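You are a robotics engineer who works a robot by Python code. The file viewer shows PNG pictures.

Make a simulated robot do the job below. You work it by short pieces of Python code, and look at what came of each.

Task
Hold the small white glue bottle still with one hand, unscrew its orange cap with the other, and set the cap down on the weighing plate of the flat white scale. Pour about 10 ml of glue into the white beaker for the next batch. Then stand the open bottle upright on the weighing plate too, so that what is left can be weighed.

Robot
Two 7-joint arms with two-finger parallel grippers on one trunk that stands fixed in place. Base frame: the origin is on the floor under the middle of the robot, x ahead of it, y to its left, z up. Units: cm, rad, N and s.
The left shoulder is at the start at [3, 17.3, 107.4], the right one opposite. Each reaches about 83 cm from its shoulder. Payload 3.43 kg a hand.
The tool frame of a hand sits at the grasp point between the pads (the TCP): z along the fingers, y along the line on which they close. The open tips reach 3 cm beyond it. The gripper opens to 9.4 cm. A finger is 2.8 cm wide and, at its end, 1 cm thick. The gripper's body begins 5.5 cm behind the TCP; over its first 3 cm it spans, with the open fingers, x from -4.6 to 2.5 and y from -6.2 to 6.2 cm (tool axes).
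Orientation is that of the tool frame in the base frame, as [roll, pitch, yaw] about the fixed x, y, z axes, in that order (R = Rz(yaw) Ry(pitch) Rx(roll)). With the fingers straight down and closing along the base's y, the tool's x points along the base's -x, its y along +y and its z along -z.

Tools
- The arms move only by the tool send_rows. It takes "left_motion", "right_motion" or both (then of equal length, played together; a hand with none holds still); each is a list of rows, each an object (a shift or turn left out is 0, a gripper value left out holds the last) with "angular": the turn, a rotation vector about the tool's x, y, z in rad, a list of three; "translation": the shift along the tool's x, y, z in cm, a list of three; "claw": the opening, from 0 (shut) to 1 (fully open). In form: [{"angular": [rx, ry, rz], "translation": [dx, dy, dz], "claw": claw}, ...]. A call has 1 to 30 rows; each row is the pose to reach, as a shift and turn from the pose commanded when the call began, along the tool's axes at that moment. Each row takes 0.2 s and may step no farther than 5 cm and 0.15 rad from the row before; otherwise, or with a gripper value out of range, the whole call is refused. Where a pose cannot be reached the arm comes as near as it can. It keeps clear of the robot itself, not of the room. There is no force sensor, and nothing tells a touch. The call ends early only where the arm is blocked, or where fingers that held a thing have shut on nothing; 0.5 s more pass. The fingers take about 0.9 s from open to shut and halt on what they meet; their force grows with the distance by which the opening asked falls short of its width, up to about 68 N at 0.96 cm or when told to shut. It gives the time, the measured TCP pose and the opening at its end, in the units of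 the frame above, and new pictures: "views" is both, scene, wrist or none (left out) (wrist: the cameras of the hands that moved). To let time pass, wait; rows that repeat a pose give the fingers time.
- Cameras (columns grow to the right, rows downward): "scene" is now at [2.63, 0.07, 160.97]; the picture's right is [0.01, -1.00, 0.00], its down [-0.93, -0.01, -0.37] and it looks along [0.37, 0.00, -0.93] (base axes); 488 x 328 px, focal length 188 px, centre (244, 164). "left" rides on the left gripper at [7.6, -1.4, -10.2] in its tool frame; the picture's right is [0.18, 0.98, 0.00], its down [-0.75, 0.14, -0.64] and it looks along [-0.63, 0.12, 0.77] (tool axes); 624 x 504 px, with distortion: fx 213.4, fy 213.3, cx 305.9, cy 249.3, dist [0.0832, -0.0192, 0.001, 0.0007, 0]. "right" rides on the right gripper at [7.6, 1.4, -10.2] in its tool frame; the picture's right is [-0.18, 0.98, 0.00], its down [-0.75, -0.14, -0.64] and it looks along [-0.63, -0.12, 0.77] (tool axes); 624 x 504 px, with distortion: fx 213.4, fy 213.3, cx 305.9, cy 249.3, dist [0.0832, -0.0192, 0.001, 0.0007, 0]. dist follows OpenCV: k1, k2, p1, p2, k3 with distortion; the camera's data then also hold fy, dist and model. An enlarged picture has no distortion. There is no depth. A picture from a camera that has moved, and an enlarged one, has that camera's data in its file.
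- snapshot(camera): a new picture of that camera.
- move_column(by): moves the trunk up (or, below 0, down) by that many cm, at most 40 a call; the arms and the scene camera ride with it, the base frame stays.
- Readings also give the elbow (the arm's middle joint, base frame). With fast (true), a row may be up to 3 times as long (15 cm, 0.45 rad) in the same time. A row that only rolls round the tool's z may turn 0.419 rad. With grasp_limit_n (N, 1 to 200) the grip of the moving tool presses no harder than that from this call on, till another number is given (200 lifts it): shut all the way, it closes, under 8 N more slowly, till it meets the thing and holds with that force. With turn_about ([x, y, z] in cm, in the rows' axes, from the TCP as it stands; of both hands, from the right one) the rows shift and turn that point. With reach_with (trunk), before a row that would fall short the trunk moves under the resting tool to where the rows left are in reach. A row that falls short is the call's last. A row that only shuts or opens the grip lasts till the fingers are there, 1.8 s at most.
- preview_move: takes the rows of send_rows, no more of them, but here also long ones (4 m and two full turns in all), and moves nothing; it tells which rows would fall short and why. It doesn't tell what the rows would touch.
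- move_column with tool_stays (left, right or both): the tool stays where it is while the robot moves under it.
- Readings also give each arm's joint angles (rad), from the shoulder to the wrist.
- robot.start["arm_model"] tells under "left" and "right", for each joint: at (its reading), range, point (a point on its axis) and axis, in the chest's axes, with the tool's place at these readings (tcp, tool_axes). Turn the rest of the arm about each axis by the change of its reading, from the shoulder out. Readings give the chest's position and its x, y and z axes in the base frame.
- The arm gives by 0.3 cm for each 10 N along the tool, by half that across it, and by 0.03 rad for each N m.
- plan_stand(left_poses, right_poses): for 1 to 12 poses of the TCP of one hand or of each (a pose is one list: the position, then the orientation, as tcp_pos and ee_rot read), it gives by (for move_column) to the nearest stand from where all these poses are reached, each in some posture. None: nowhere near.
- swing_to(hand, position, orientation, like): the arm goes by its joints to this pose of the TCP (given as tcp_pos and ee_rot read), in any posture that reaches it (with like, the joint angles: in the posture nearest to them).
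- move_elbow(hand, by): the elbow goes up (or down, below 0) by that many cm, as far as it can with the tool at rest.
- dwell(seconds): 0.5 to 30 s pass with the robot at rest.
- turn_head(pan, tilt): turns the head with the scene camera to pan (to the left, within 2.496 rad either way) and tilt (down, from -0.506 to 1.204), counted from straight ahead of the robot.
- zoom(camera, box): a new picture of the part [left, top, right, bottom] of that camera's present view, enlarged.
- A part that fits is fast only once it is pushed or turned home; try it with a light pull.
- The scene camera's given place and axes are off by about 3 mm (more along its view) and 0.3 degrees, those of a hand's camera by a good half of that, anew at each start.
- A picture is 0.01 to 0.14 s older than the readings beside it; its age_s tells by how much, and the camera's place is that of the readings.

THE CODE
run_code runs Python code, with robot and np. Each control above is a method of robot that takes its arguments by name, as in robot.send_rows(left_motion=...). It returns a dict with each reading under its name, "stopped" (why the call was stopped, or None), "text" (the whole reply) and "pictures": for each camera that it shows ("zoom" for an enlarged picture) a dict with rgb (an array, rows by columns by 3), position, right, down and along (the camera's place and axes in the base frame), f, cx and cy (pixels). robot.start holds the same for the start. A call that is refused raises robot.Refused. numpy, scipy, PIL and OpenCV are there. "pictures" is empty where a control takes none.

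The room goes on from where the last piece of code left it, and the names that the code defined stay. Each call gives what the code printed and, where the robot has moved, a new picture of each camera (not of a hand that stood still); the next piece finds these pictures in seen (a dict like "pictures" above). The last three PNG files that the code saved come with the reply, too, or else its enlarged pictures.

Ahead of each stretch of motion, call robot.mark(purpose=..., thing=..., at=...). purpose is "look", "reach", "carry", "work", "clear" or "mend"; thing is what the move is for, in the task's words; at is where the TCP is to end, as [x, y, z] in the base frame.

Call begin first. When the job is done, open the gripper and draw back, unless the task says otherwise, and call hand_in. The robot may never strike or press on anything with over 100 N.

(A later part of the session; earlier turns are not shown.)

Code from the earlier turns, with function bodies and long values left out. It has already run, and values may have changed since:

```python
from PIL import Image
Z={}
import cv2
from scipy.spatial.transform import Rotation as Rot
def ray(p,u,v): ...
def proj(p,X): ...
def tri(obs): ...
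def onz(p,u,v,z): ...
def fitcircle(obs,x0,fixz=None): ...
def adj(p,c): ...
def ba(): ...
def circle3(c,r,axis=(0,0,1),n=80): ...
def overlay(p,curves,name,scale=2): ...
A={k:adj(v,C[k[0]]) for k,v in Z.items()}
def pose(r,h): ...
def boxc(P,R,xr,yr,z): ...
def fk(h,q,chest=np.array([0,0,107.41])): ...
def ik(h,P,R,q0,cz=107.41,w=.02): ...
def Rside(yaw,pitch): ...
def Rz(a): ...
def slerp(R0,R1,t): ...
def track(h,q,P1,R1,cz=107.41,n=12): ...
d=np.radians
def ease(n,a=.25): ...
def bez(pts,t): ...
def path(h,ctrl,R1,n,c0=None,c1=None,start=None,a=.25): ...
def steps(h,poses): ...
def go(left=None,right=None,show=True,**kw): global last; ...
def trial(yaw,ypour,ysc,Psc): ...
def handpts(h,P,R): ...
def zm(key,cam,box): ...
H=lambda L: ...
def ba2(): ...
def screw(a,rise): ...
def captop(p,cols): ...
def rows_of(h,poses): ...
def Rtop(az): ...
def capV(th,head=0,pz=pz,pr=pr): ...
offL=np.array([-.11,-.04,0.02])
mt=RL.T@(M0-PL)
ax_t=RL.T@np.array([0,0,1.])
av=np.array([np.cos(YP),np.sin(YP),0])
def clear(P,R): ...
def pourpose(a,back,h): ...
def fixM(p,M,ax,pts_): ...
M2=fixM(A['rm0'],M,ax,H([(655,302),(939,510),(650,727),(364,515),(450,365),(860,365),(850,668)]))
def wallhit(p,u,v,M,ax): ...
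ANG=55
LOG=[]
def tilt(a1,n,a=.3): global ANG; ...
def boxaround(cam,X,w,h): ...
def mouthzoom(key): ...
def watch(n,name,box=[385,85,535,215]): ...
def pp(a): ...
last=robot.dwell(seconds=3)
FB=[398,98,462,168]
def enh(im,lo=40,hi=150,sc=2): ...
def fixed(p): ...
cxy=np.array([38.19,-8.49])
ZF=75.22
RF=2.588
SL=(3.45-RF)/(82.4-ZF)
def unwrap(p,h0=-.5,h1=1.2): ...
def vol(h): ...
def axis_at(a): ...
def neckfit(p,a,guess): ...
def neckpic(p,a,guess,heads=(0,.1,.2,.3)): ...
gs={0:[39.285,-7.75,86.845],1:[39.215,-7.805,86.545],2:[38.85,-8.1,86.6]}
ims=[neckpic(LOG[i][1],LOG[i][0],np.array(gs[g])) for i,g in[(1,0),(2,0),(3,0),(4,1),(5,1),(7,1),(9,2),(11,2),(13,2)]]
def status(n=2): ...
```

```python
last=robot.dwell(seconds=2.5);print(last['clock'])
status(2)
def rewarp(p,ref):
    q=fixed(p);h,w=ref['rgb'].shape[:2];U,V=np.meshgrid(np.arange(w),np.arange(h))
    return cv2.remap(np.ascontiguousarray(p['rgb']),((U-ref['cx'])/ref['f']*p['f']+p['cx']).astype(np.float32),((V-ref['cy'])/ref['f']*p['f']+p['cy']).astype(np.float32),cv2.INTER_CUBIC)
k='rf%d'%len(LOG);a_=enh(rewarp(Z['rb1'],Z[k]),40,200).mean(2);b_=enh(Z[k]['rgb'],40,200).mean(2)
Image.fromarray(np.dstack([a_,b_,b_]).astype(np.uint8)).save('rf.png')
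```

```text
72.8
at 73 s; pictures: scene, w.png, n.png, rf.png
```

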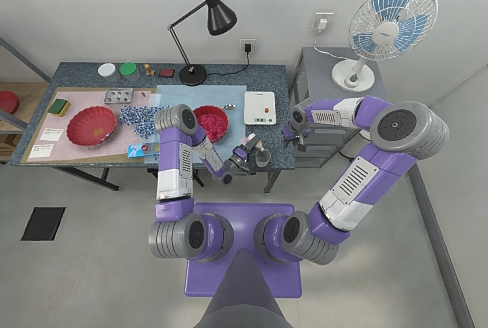

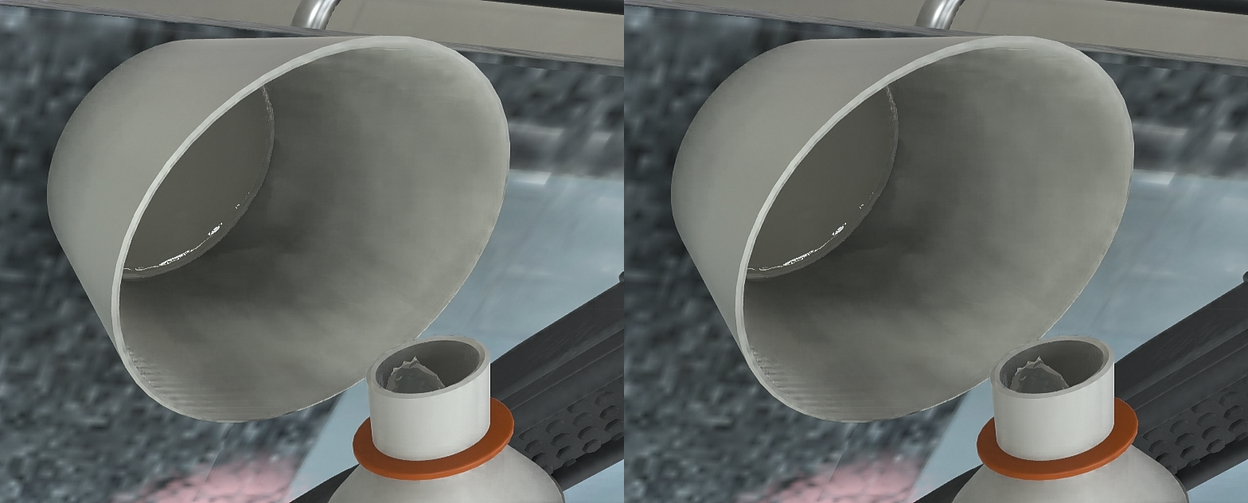

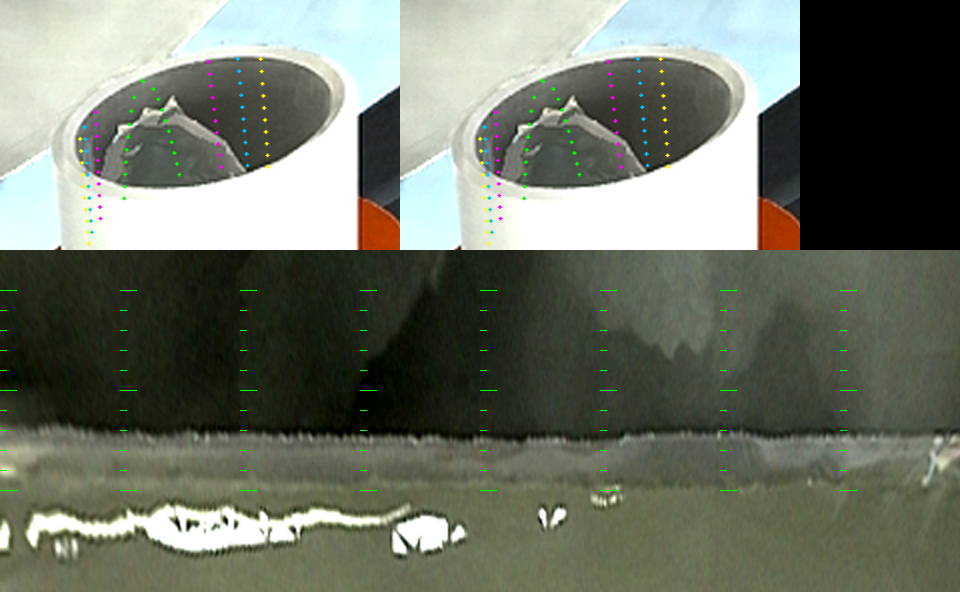

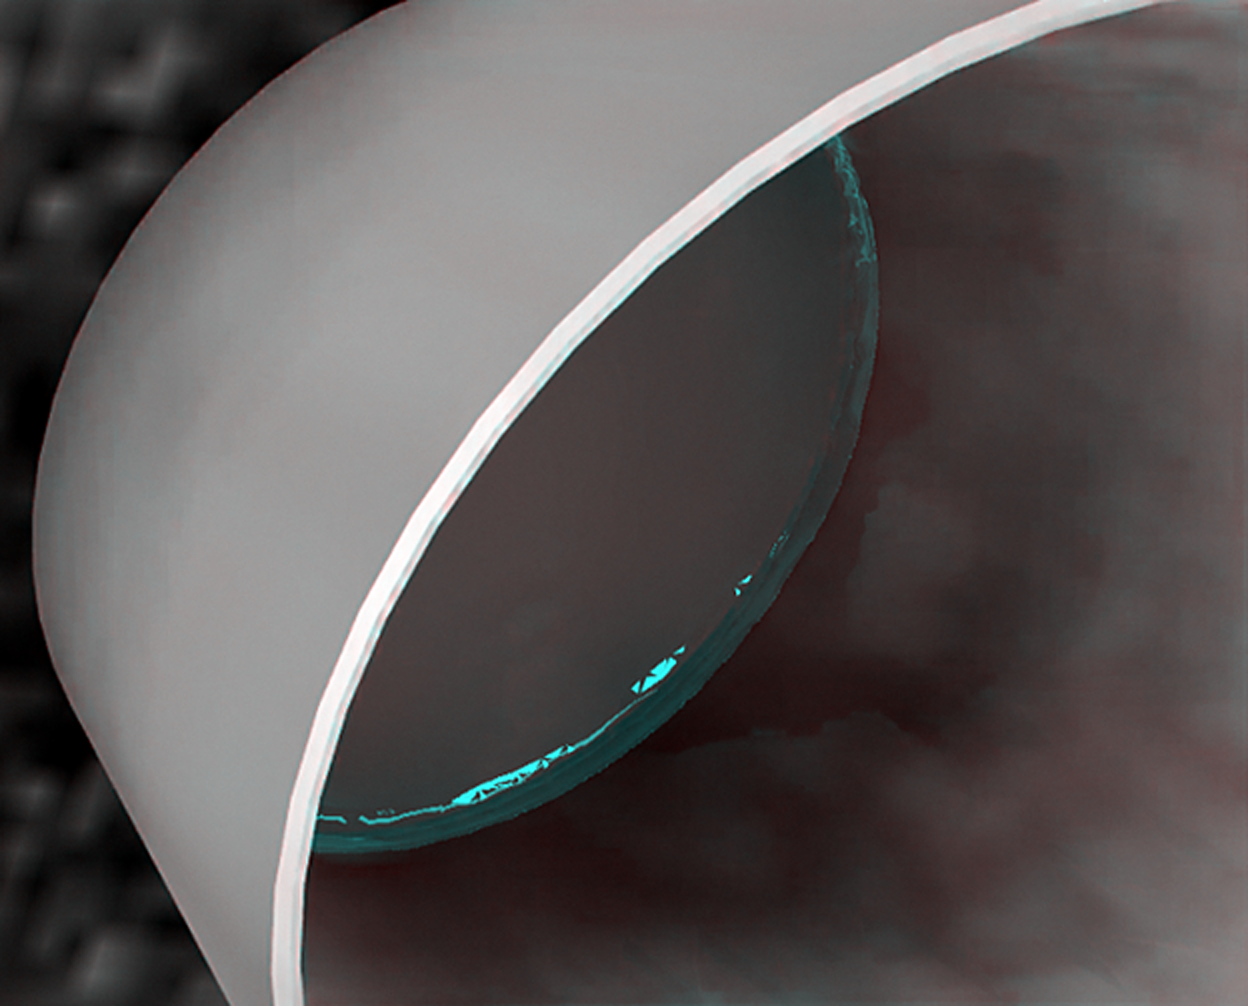

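```python
zm('sb2','scene',[250,145,276,171])
tilt(89.7,2)
status(3)
```

```text
left err [ 0.03  -0.035  0.052] [-0.003  0.006 -0.001]
right err [0.2  0.2  0.06] [ 0.004 -0.003  0.004]
t 73.4 tilt 89.3288854068129 mouth [38.885 -8.121 86.504] [0.047, 1.269, 0.059, 2.272, 2.482, 1.623, -2.128]
at 73 s; pictures: scene, w.png, n.png, rf.png
```

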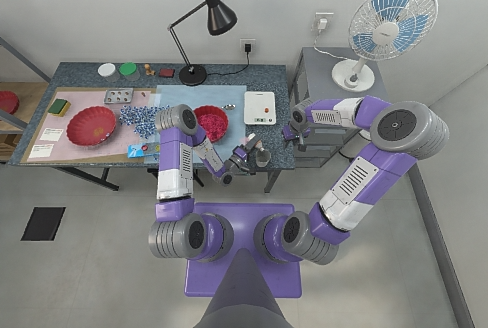

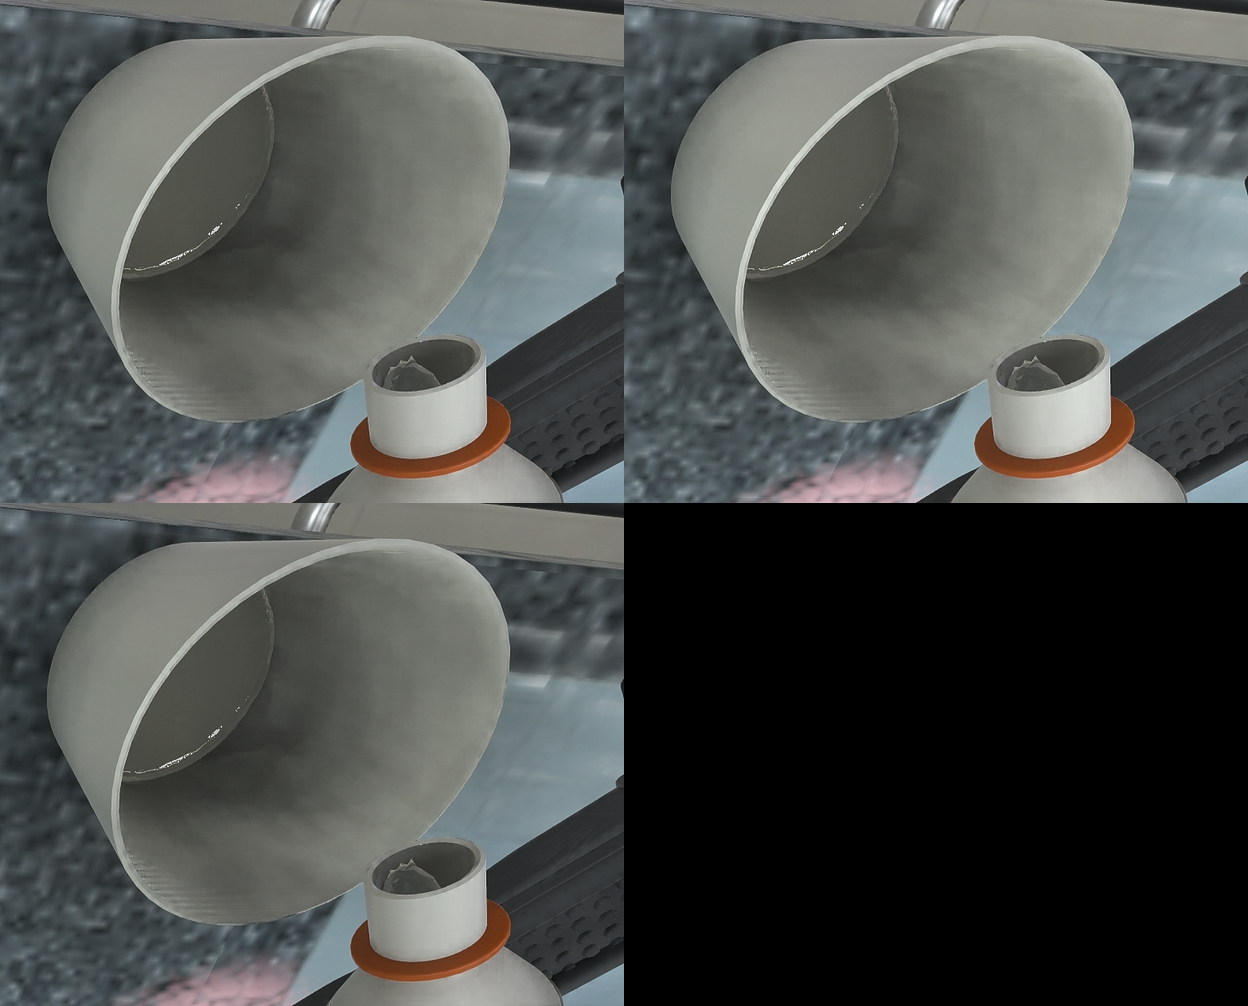

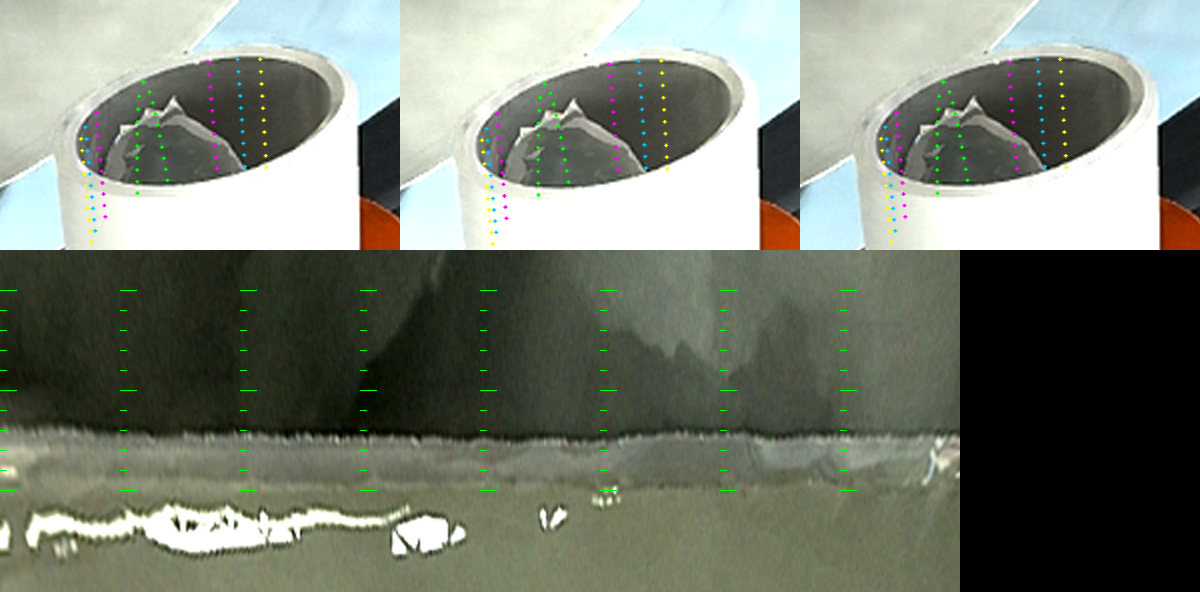

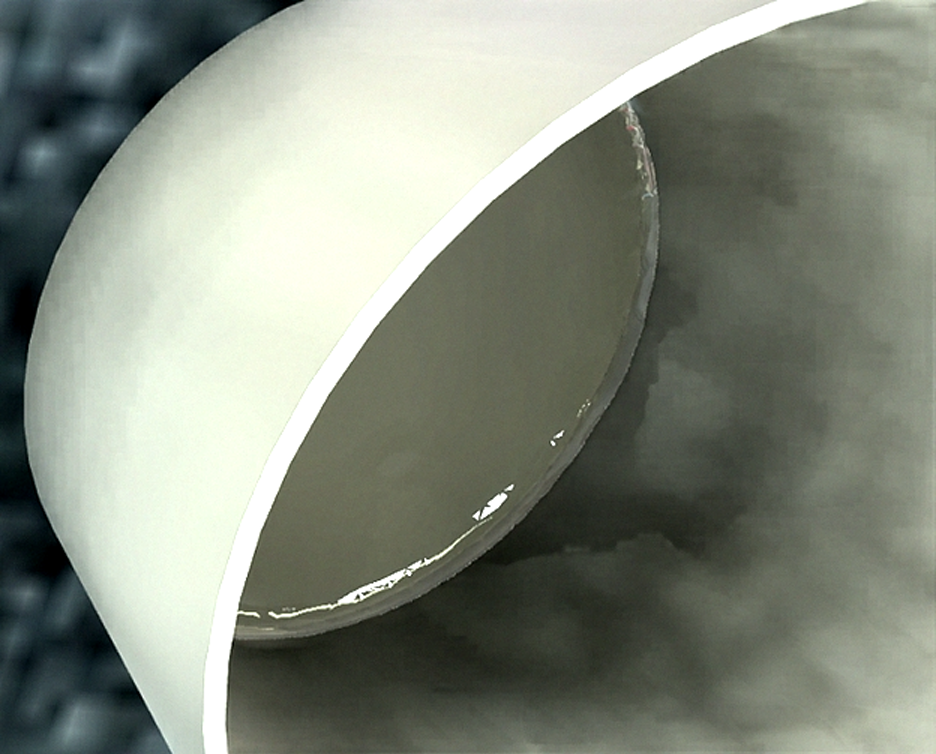

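```python
SB=[248,143,278,173]
fr=[robot.zoom(camera='scene',box=SB)['pictures']['zoom'] for i in range(4)]
now=np.mean([f['rgb'] for f in fr],0);ref=Z['s4']['rgb'].astype(float)
g0=ref.mean(2).astype(np.float32);g1=now.mean(2).astype(np.float32)
print(cv2.phaseCorrelate(g0[190:300,160:420],g1[190:300,160:420]))
Image.fromarray(np.hstack([enh(ref[120:240,165:320],50,150,4),enh(now[120:240,165:320],50,150,4)])).save('sb.png')
def unwrap_s(im,sh=(0,0)):
    q=A['s4'];az=d(np.linspace(-100,70,480));hs=np.linspace(1.2,-.5,171)
    AZ,HS=np.meshgrid(az,hs);rr=RF+SL*HS
    uv=(proj(q,np.c_[(cxy[0]+rr*np.cos(AZ)).ravel(),(cxy[1]+rr*np.sin(AZ)).ravel(),(ZF+HS).ravel()])+sh).astype(np.float32)
    im=enh(cv2.remap(im.astype(np.float32),uv[:,0].reshape(AZ.shape),uv[:,1].reshape(AZ.shape),cv2.INTER_CUBIC),55,135,2)
    for h in np.arange(0,1.01,.1):
        y=int(round((1.2-h)*200))
        for x in range(0,960,120): cv2.line(im,(x,y),(x+(16 if abs(h*2-round(h*2))<.01 else 6),y),(0,255,0),1)
    return im
sh=cv2.phaseCorrelate(g0[190:300,160:420],g1[190:300,160:420])[0]
Image.fromarray(np.vstack([unwrap_s(ref),unwrap_s(now,sh)])).save('u.png')
```

```text
((0.04724463779919574, -0.05876523391982147), 0.9788255763348238)
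at 73 s; pictures: sb.png, u.png
```

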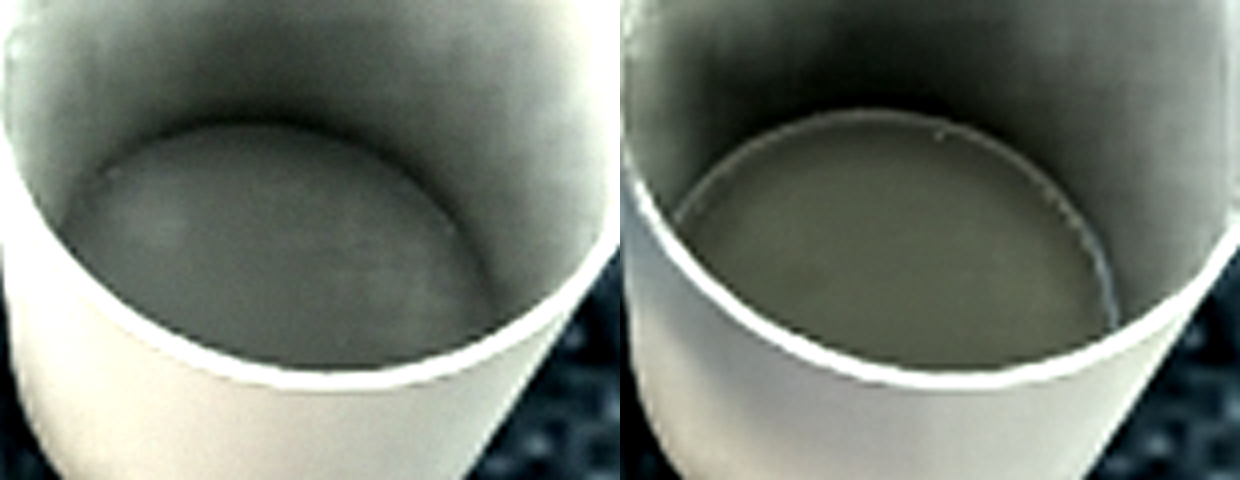

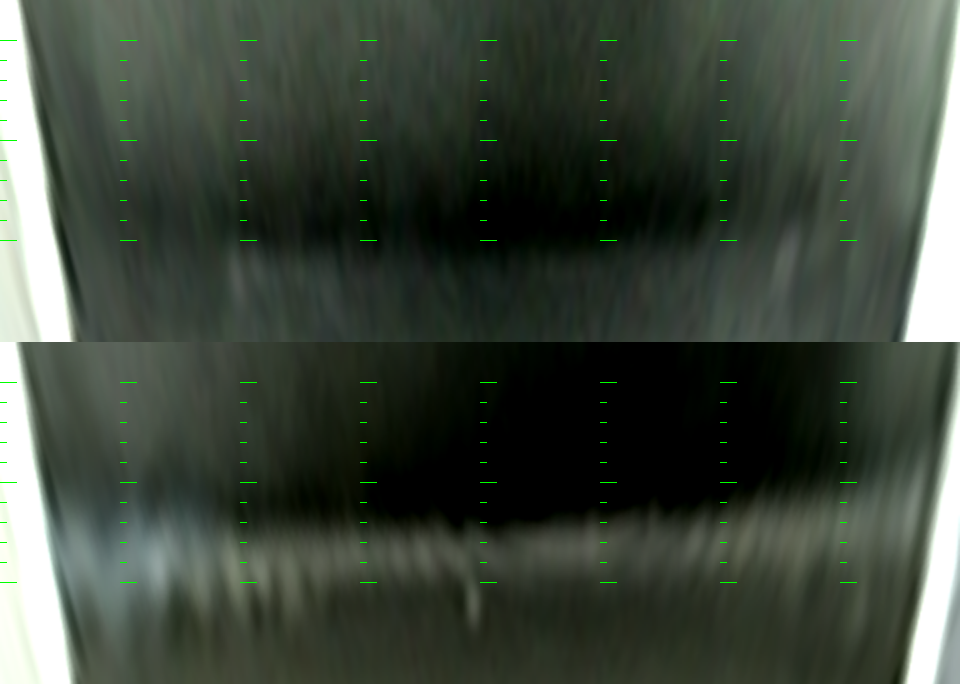

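```python
tilt(90.7,2)
status(3)
```

```text
left err [-0.03   0.122  0.017] [-0.001  0.004 -0.004]
right err [0.2  0.19 0.06] [ 0.004 -0.003  0.004]
t 74.0 tilt 90.45455637223016 mouth [38.804 -7.961 86.386] [0.042, 1.272, 0.056, 2.274, 2.48, 1.634, -2.143]
at 74 s; pictures: scene, w.png, n.png, rf.png
```

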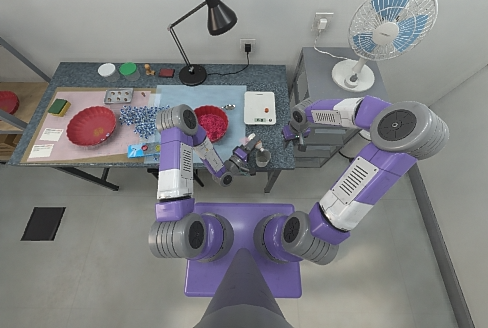

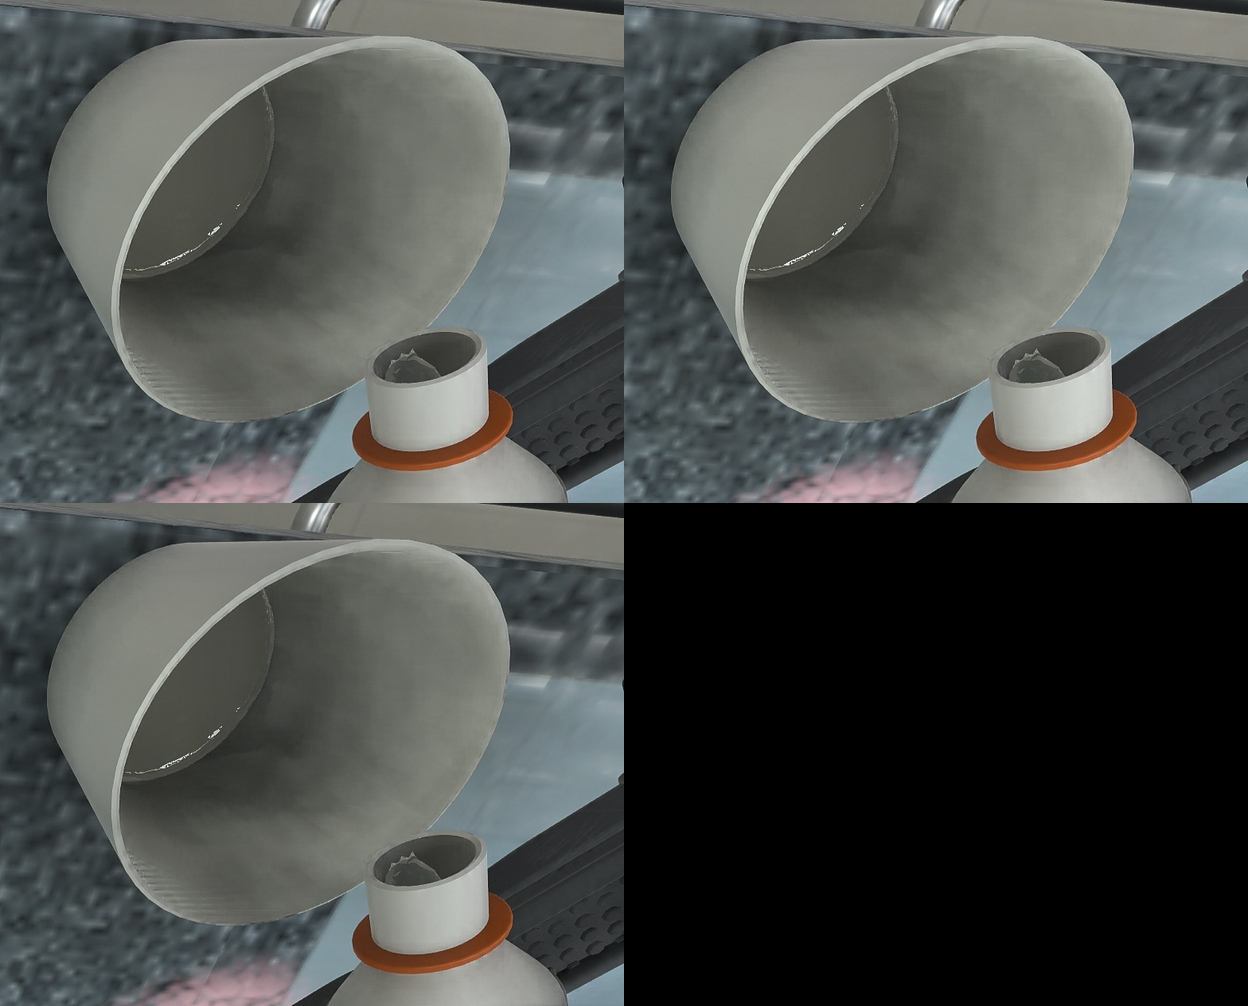

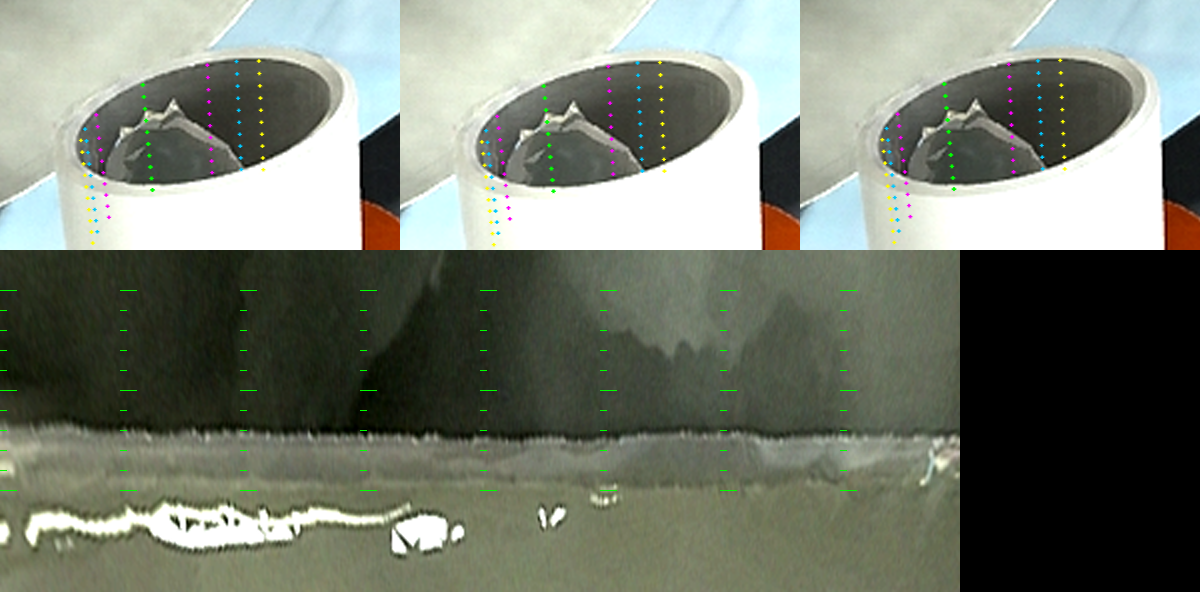

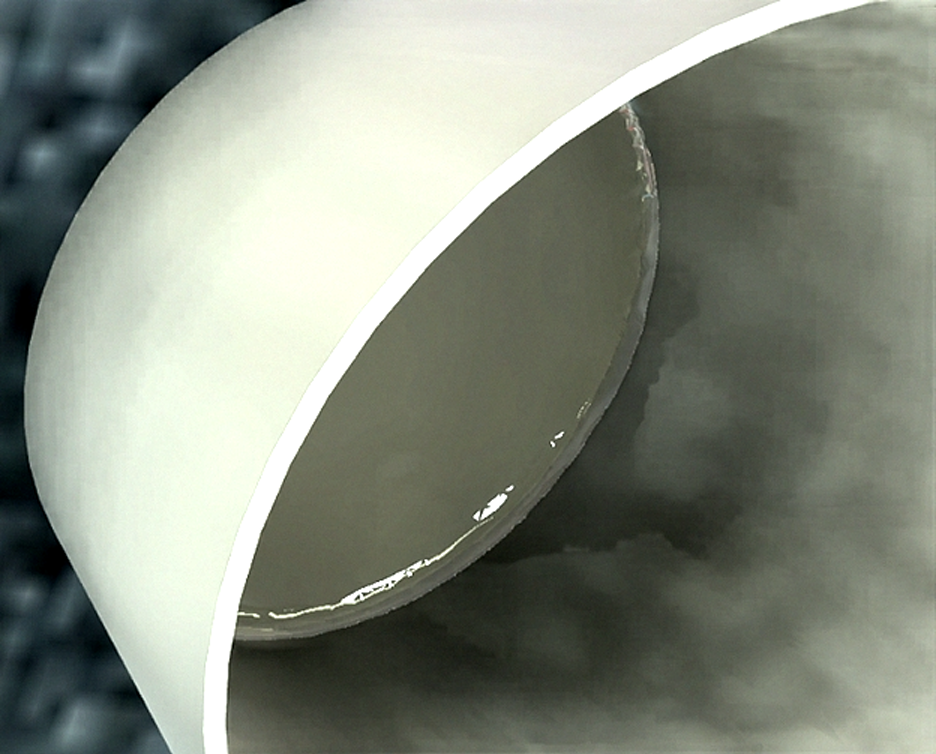

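```python
last=robot.dwell(seconds=1.5);print(last['clock'])
status(2)
```

```text
75.5
at 76 s; pictures: scene, w.png, n.png, rf.png
```

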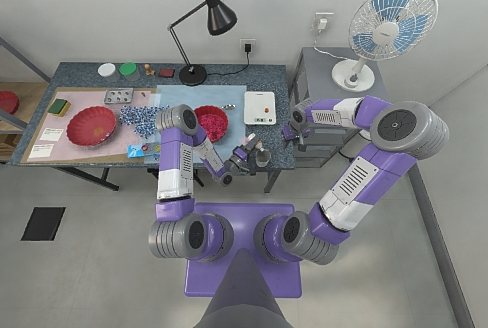

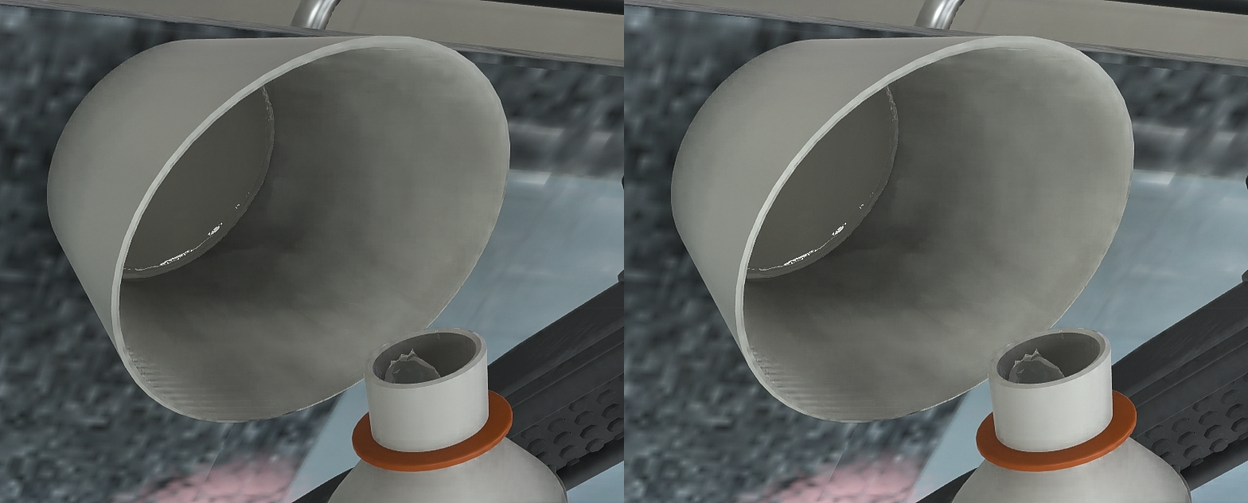

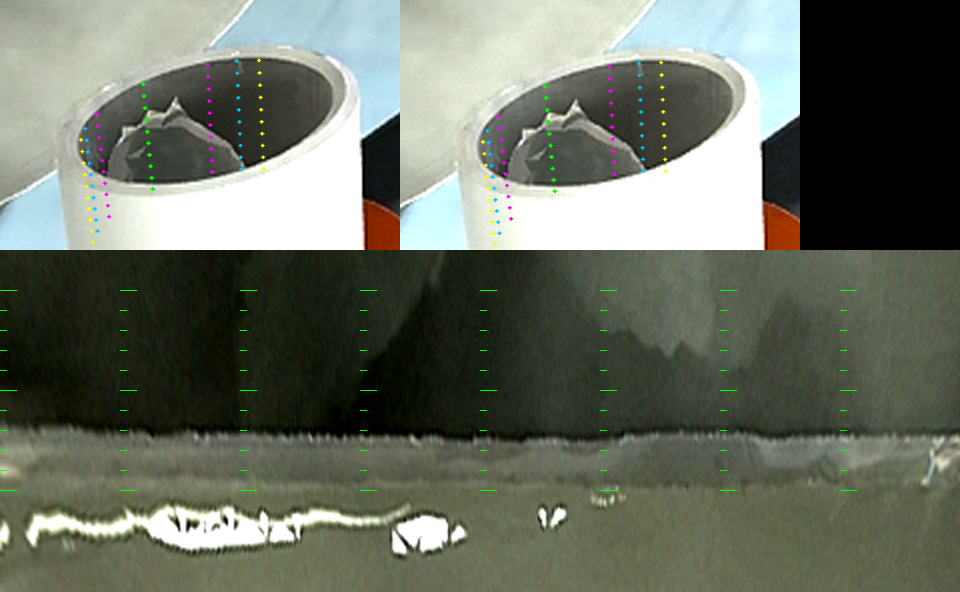

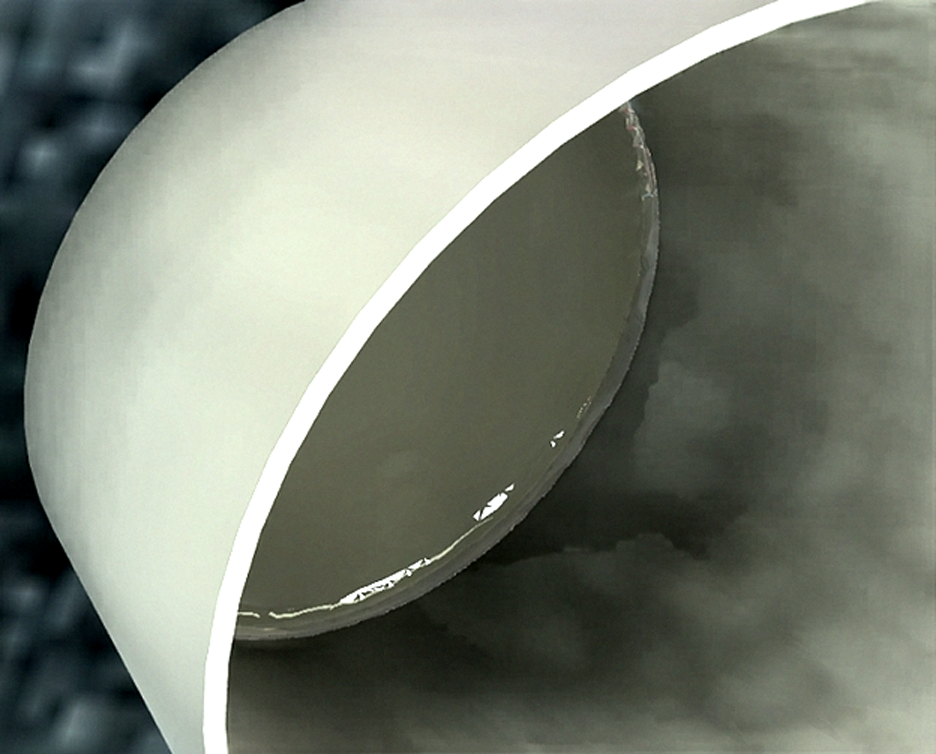

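```python
z=robot.zoom(camera='right',box=[385,85,535,215]);print({k:v for k,v in z.items() if k!='pictures'})
def flowing(p,ref):
    def hp(im):
        g=im.astype(np.float32).mean(2);return cv2.GaussianBlur(g,(0,0),2)-cv2.GaussianBlur(g,(0,0),12)
    m=np.zeros(p['rgb'].shape[:2],np.uint8);cv2.line(m,(175,205),(365,325),1,50)
    return float(np.abs(hp(p['rgb'])-hp(ref['rgb']))[m>0].max())
ref=z['pictures']['zoom']
print([(i,a,round(flowing(p,ref),1)) for i,(a,p) in enumerate(LOG)])
print([np.round(clear(pp(a)[0]+offL,pp(a)[1]),2) for a in (92,94,96)])
```

```text
{'stopped': None, 'text': '4.03 times; it has an f, cx and cy of its own', '4.03 times; it has an f, cx and cy of its own': ''}
[(0, 83, 65.0), (1, 83, 64.8), (2, 83, 65.2), (3, 83, 65.2), (4, 86, 64.9), (5, 86, 67.6), (6, 86, 89.3), (7, 86, 92.2), (8, 86, 76.7), (9, 86, 90.6), (10, 86, 94.9), (11, 86, 90.2), (12, 86, 87.2), (13, 86, 88.5), (14, 88.6, 79.3), (15, 88.6, 64.4), (16, 88.6, 86.1), (17, 88.6, 8.5), (18, 88.6, 9.1), (19, 89.7, 6.5), (20, 89.7, 7.4), (21, 89.7, 7.0), (22, 90.7, 5.4), (23, 90.7, 5.9), (24, 90.7, 5.2), (25, 90.7, 3.4), (26, 90.7, 3.0)]
[array([ 1.09, 80.1 ]), array([ 1.15, 79.98]), array([ 1.21, 79.87])]
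at 76 s; pictures: 156_zoom.png
```

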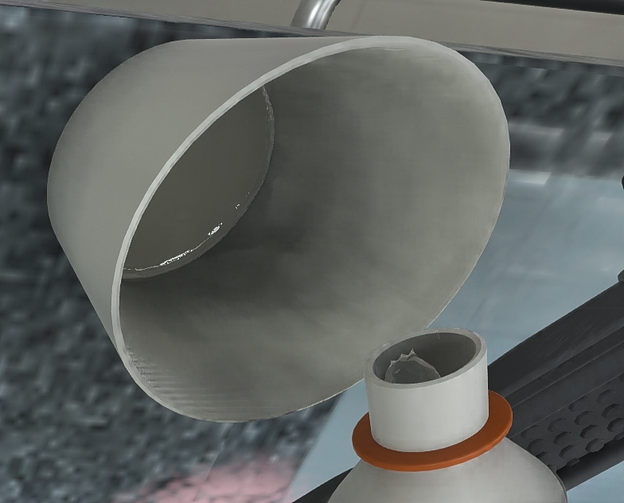

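```python
def nudge(a):
    tilt(a,2)
    for i in range(2):
        p=robot.zoom(camera='right',box=[385,85,535,215])['pictures']['zoom'];LOG.append((ANG,p));f=flowing(p,ref);print('flow',f)
        if f>25:
            tilt(89.6,2);return True
    return False
if nudge(92.0):
    first=LOG[-1][1];status(3)
    ims=[first['rgb']]+[p['rgb'] for a,p in LOG[-3:]]
    Image.fromarray(np.vstack([np.hstack(ims[:2]),np.hstack(ims[2:])])).save('w.png')
```

```text
left err [ 0.056 -0.077 -0.004] [ 0.001 -0.003 -0.002]
right err [0.2  0.19 0.06] [ 0.004 -0.003  0.004]
t 76.4 tilt 92.15243542609555 mouth [38.884 -8.176 86.243] [0.035, 1.276, 0.049, 2.269, 2.478, 1.646, -2.168]
flow 7.8092193603515625
flow 9.356864929199219
at 76 s; pictures: scene, 158_zoom.png, 159_zoom.png
```

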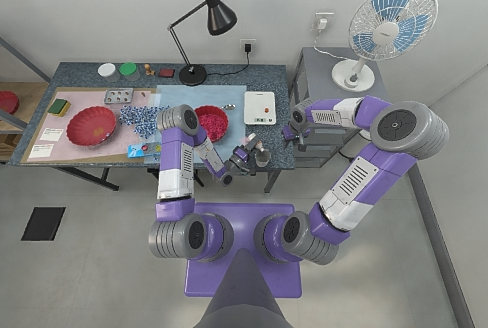

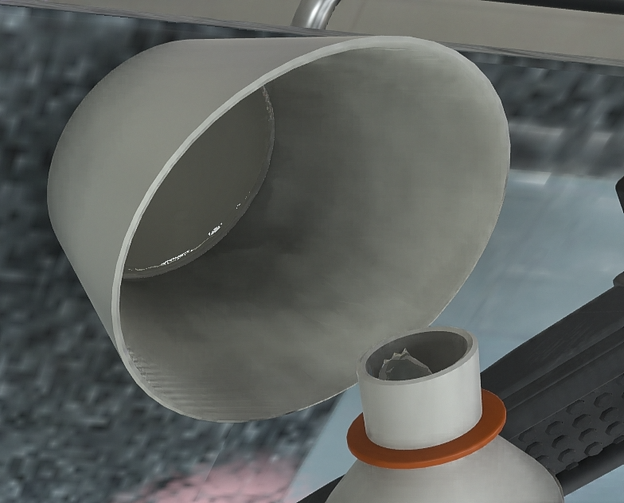

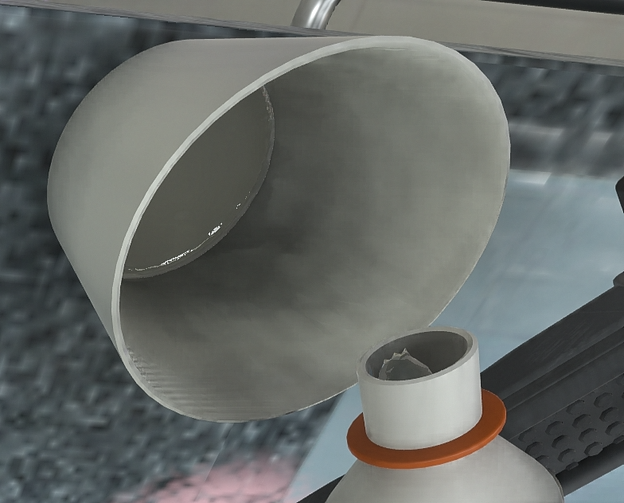

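```python
tilt(55,10)
zm('rm5','right',[480,180,560,245]);zm('rf5','right',FB);zm('rm6','right',[480,180,560,245])
def gam(p):
    p=dict(p);p['rgb']=np.clip(255*(p['rgb']/255.)**.6,0,255).astype(np.uint8);return p
overlay(gam(A['rm5']),[],'a.png');overlay(gam(A['rm6']),[],'b.png');Image.fromarray(unwrap(Z['rf5'])).save('u.png')
```

```text
left err [-0.074  0.015 -0.045] [ 0.001 -0.001 -0.001]
right err [0.2  0.19 0.06] [ 0.004 -0.003  0.004]
t 78.6 tilt 55.066505859357264 mouth [39.524 -7.552 89.118] [0.176, 1.178, 0.194, 2.328, 2.513, 1.354, -1.637]
at 79 s; pictures: scene, left, a.png, b.png, u.png
```

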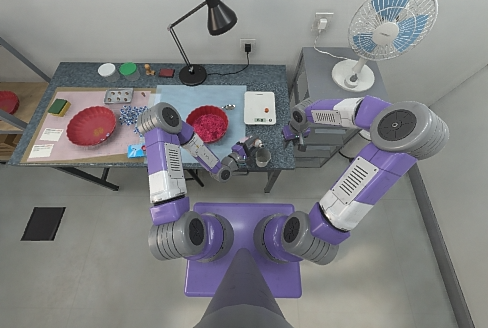

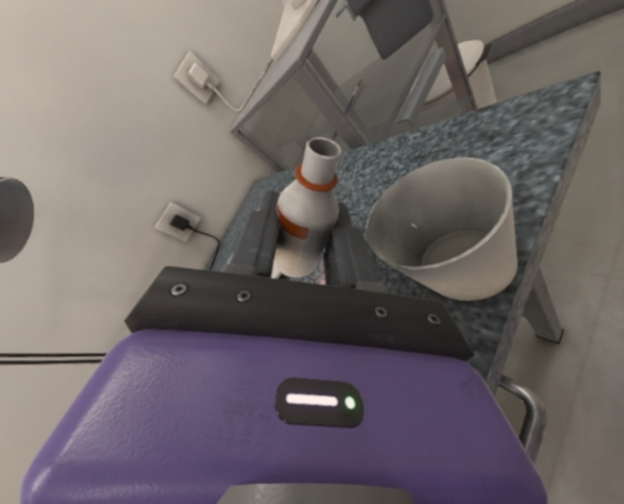

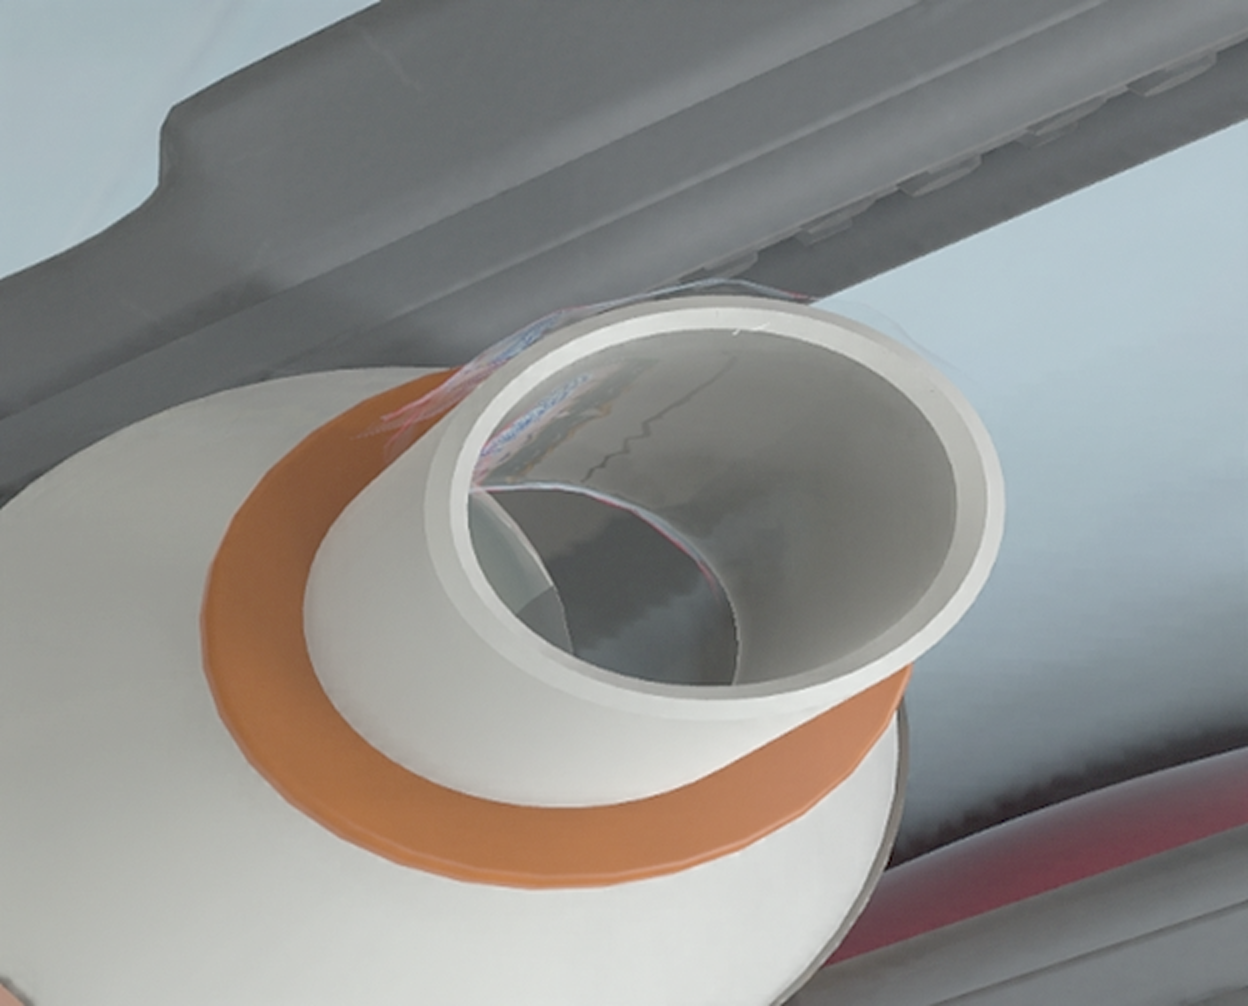

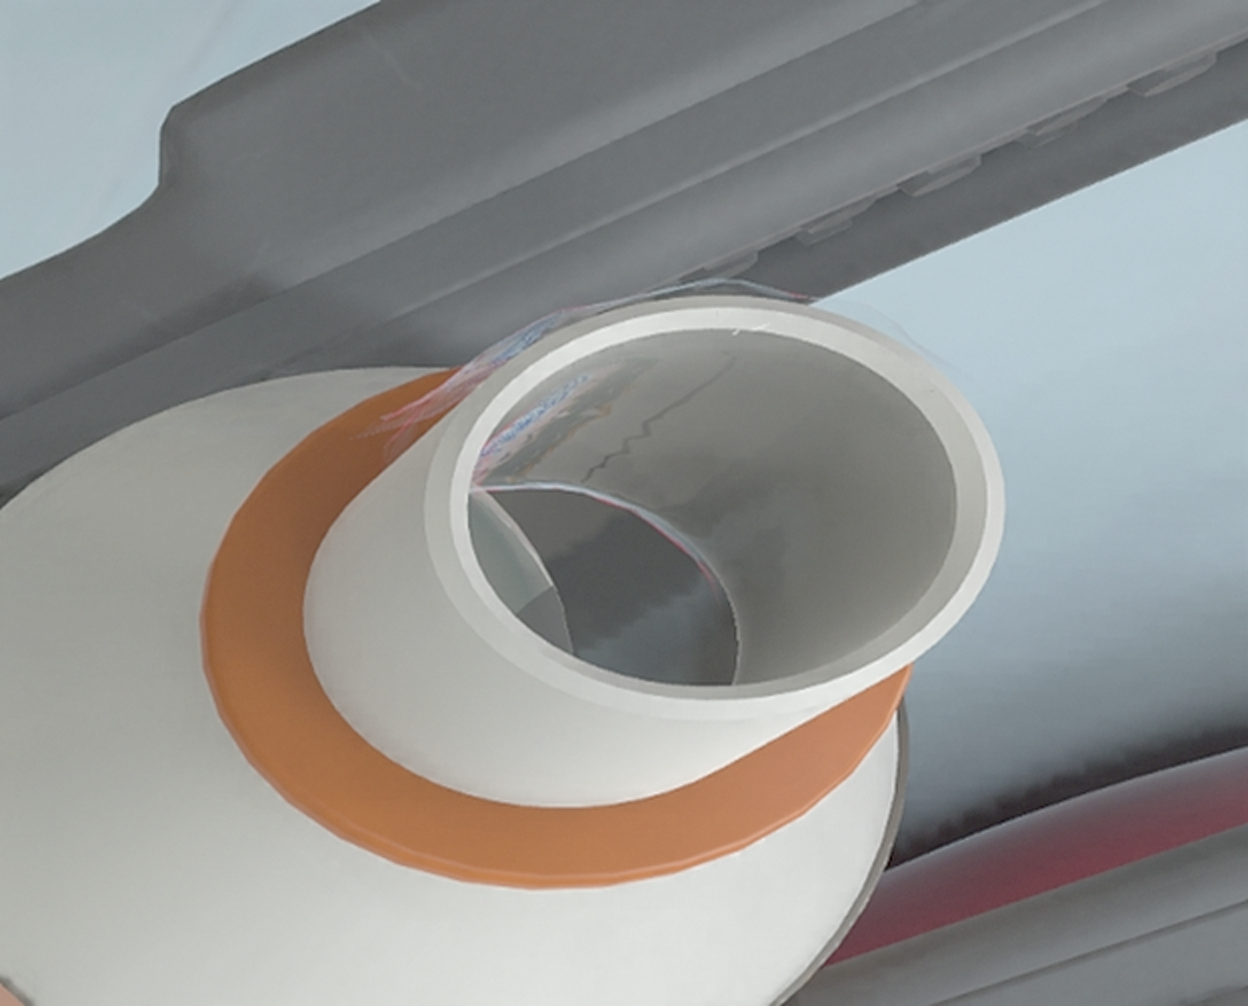

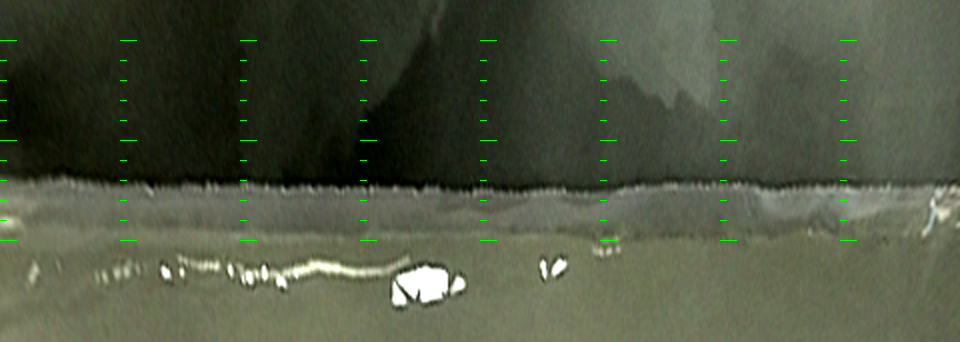

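```python
Pl,Rl=pose(last,'left');M=Pl+Rl@mt;ax=Rl@ax_t;th=np.arccos(ax[2])
p=fixed(Z['rm6'])
M3=fixM(p,M,ax,H([(715,294),(1003,500),(705,720),(425,510),(510,358),(925,357),(910,660)]));print(M3-M,M3-M2)
for u,v in H([(480,492),(520,530),(553,586),(566,620),(573,652)]):
    X,zz,rho=wallhit(p,u,v,M3,ax);head=X[2]-(M3[2]-.655*np.sin(th))
    print(round(zz,2),round(rho,2),round(head,2),capV(th,head))
def levelcurve(M,ax,head):
    th=np.arccos(ax[2]);c=circle3(M,1.65,ax,120);zl=M[2]-.655*np.sin(th)+head
    return c+np.outer((zl-c[:,2])/ax[2],ax)
overlay(gam(p),[circle3(M3,.79,ax),circle3(M3,.655,ax),circle3(M3-1.65*ax,.655,ax),circle3(M3-1.45*ax,1.1,ax),levelcurve(M3,ax,-2.32),levelcurve(M3,ax,-2.9)],'b.png')
overlay(gam(A['rm0']),[circle3(M2,.79,ax),circle3(M2,.655,ax),circle3(M2-1.65*ax,.655,ax),circle3(M2-1.45*ax,1.1,ax),levelcurve(M2,ax,-2.32),levelcurve(M2,ax,-2.9)],'a.png')
zm('lb5','left',[360,150,530,310]);Image.fromarray(np.hstack([enh(Z['lb0']['rgb'],40,170,1),enh(Z['lb5']['rgb'],40,170,1)])).save('c.png')
```

```text
[-0.142 -0.106  0.16 ] [-0.036  0.232 -0.026]
-4.42 1.65 -2.83 27.91982946318584
-4.64 1.65 -2.79 28.537382907364623
-4.96 1.65 -2.76 28.976788250222565
-5.15 1.65 -2.75 29.177598849617166
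-5.33 1.65 -2.75 29.254415760928453
at 79 s; pictures: b.png, a.png, c.png
```

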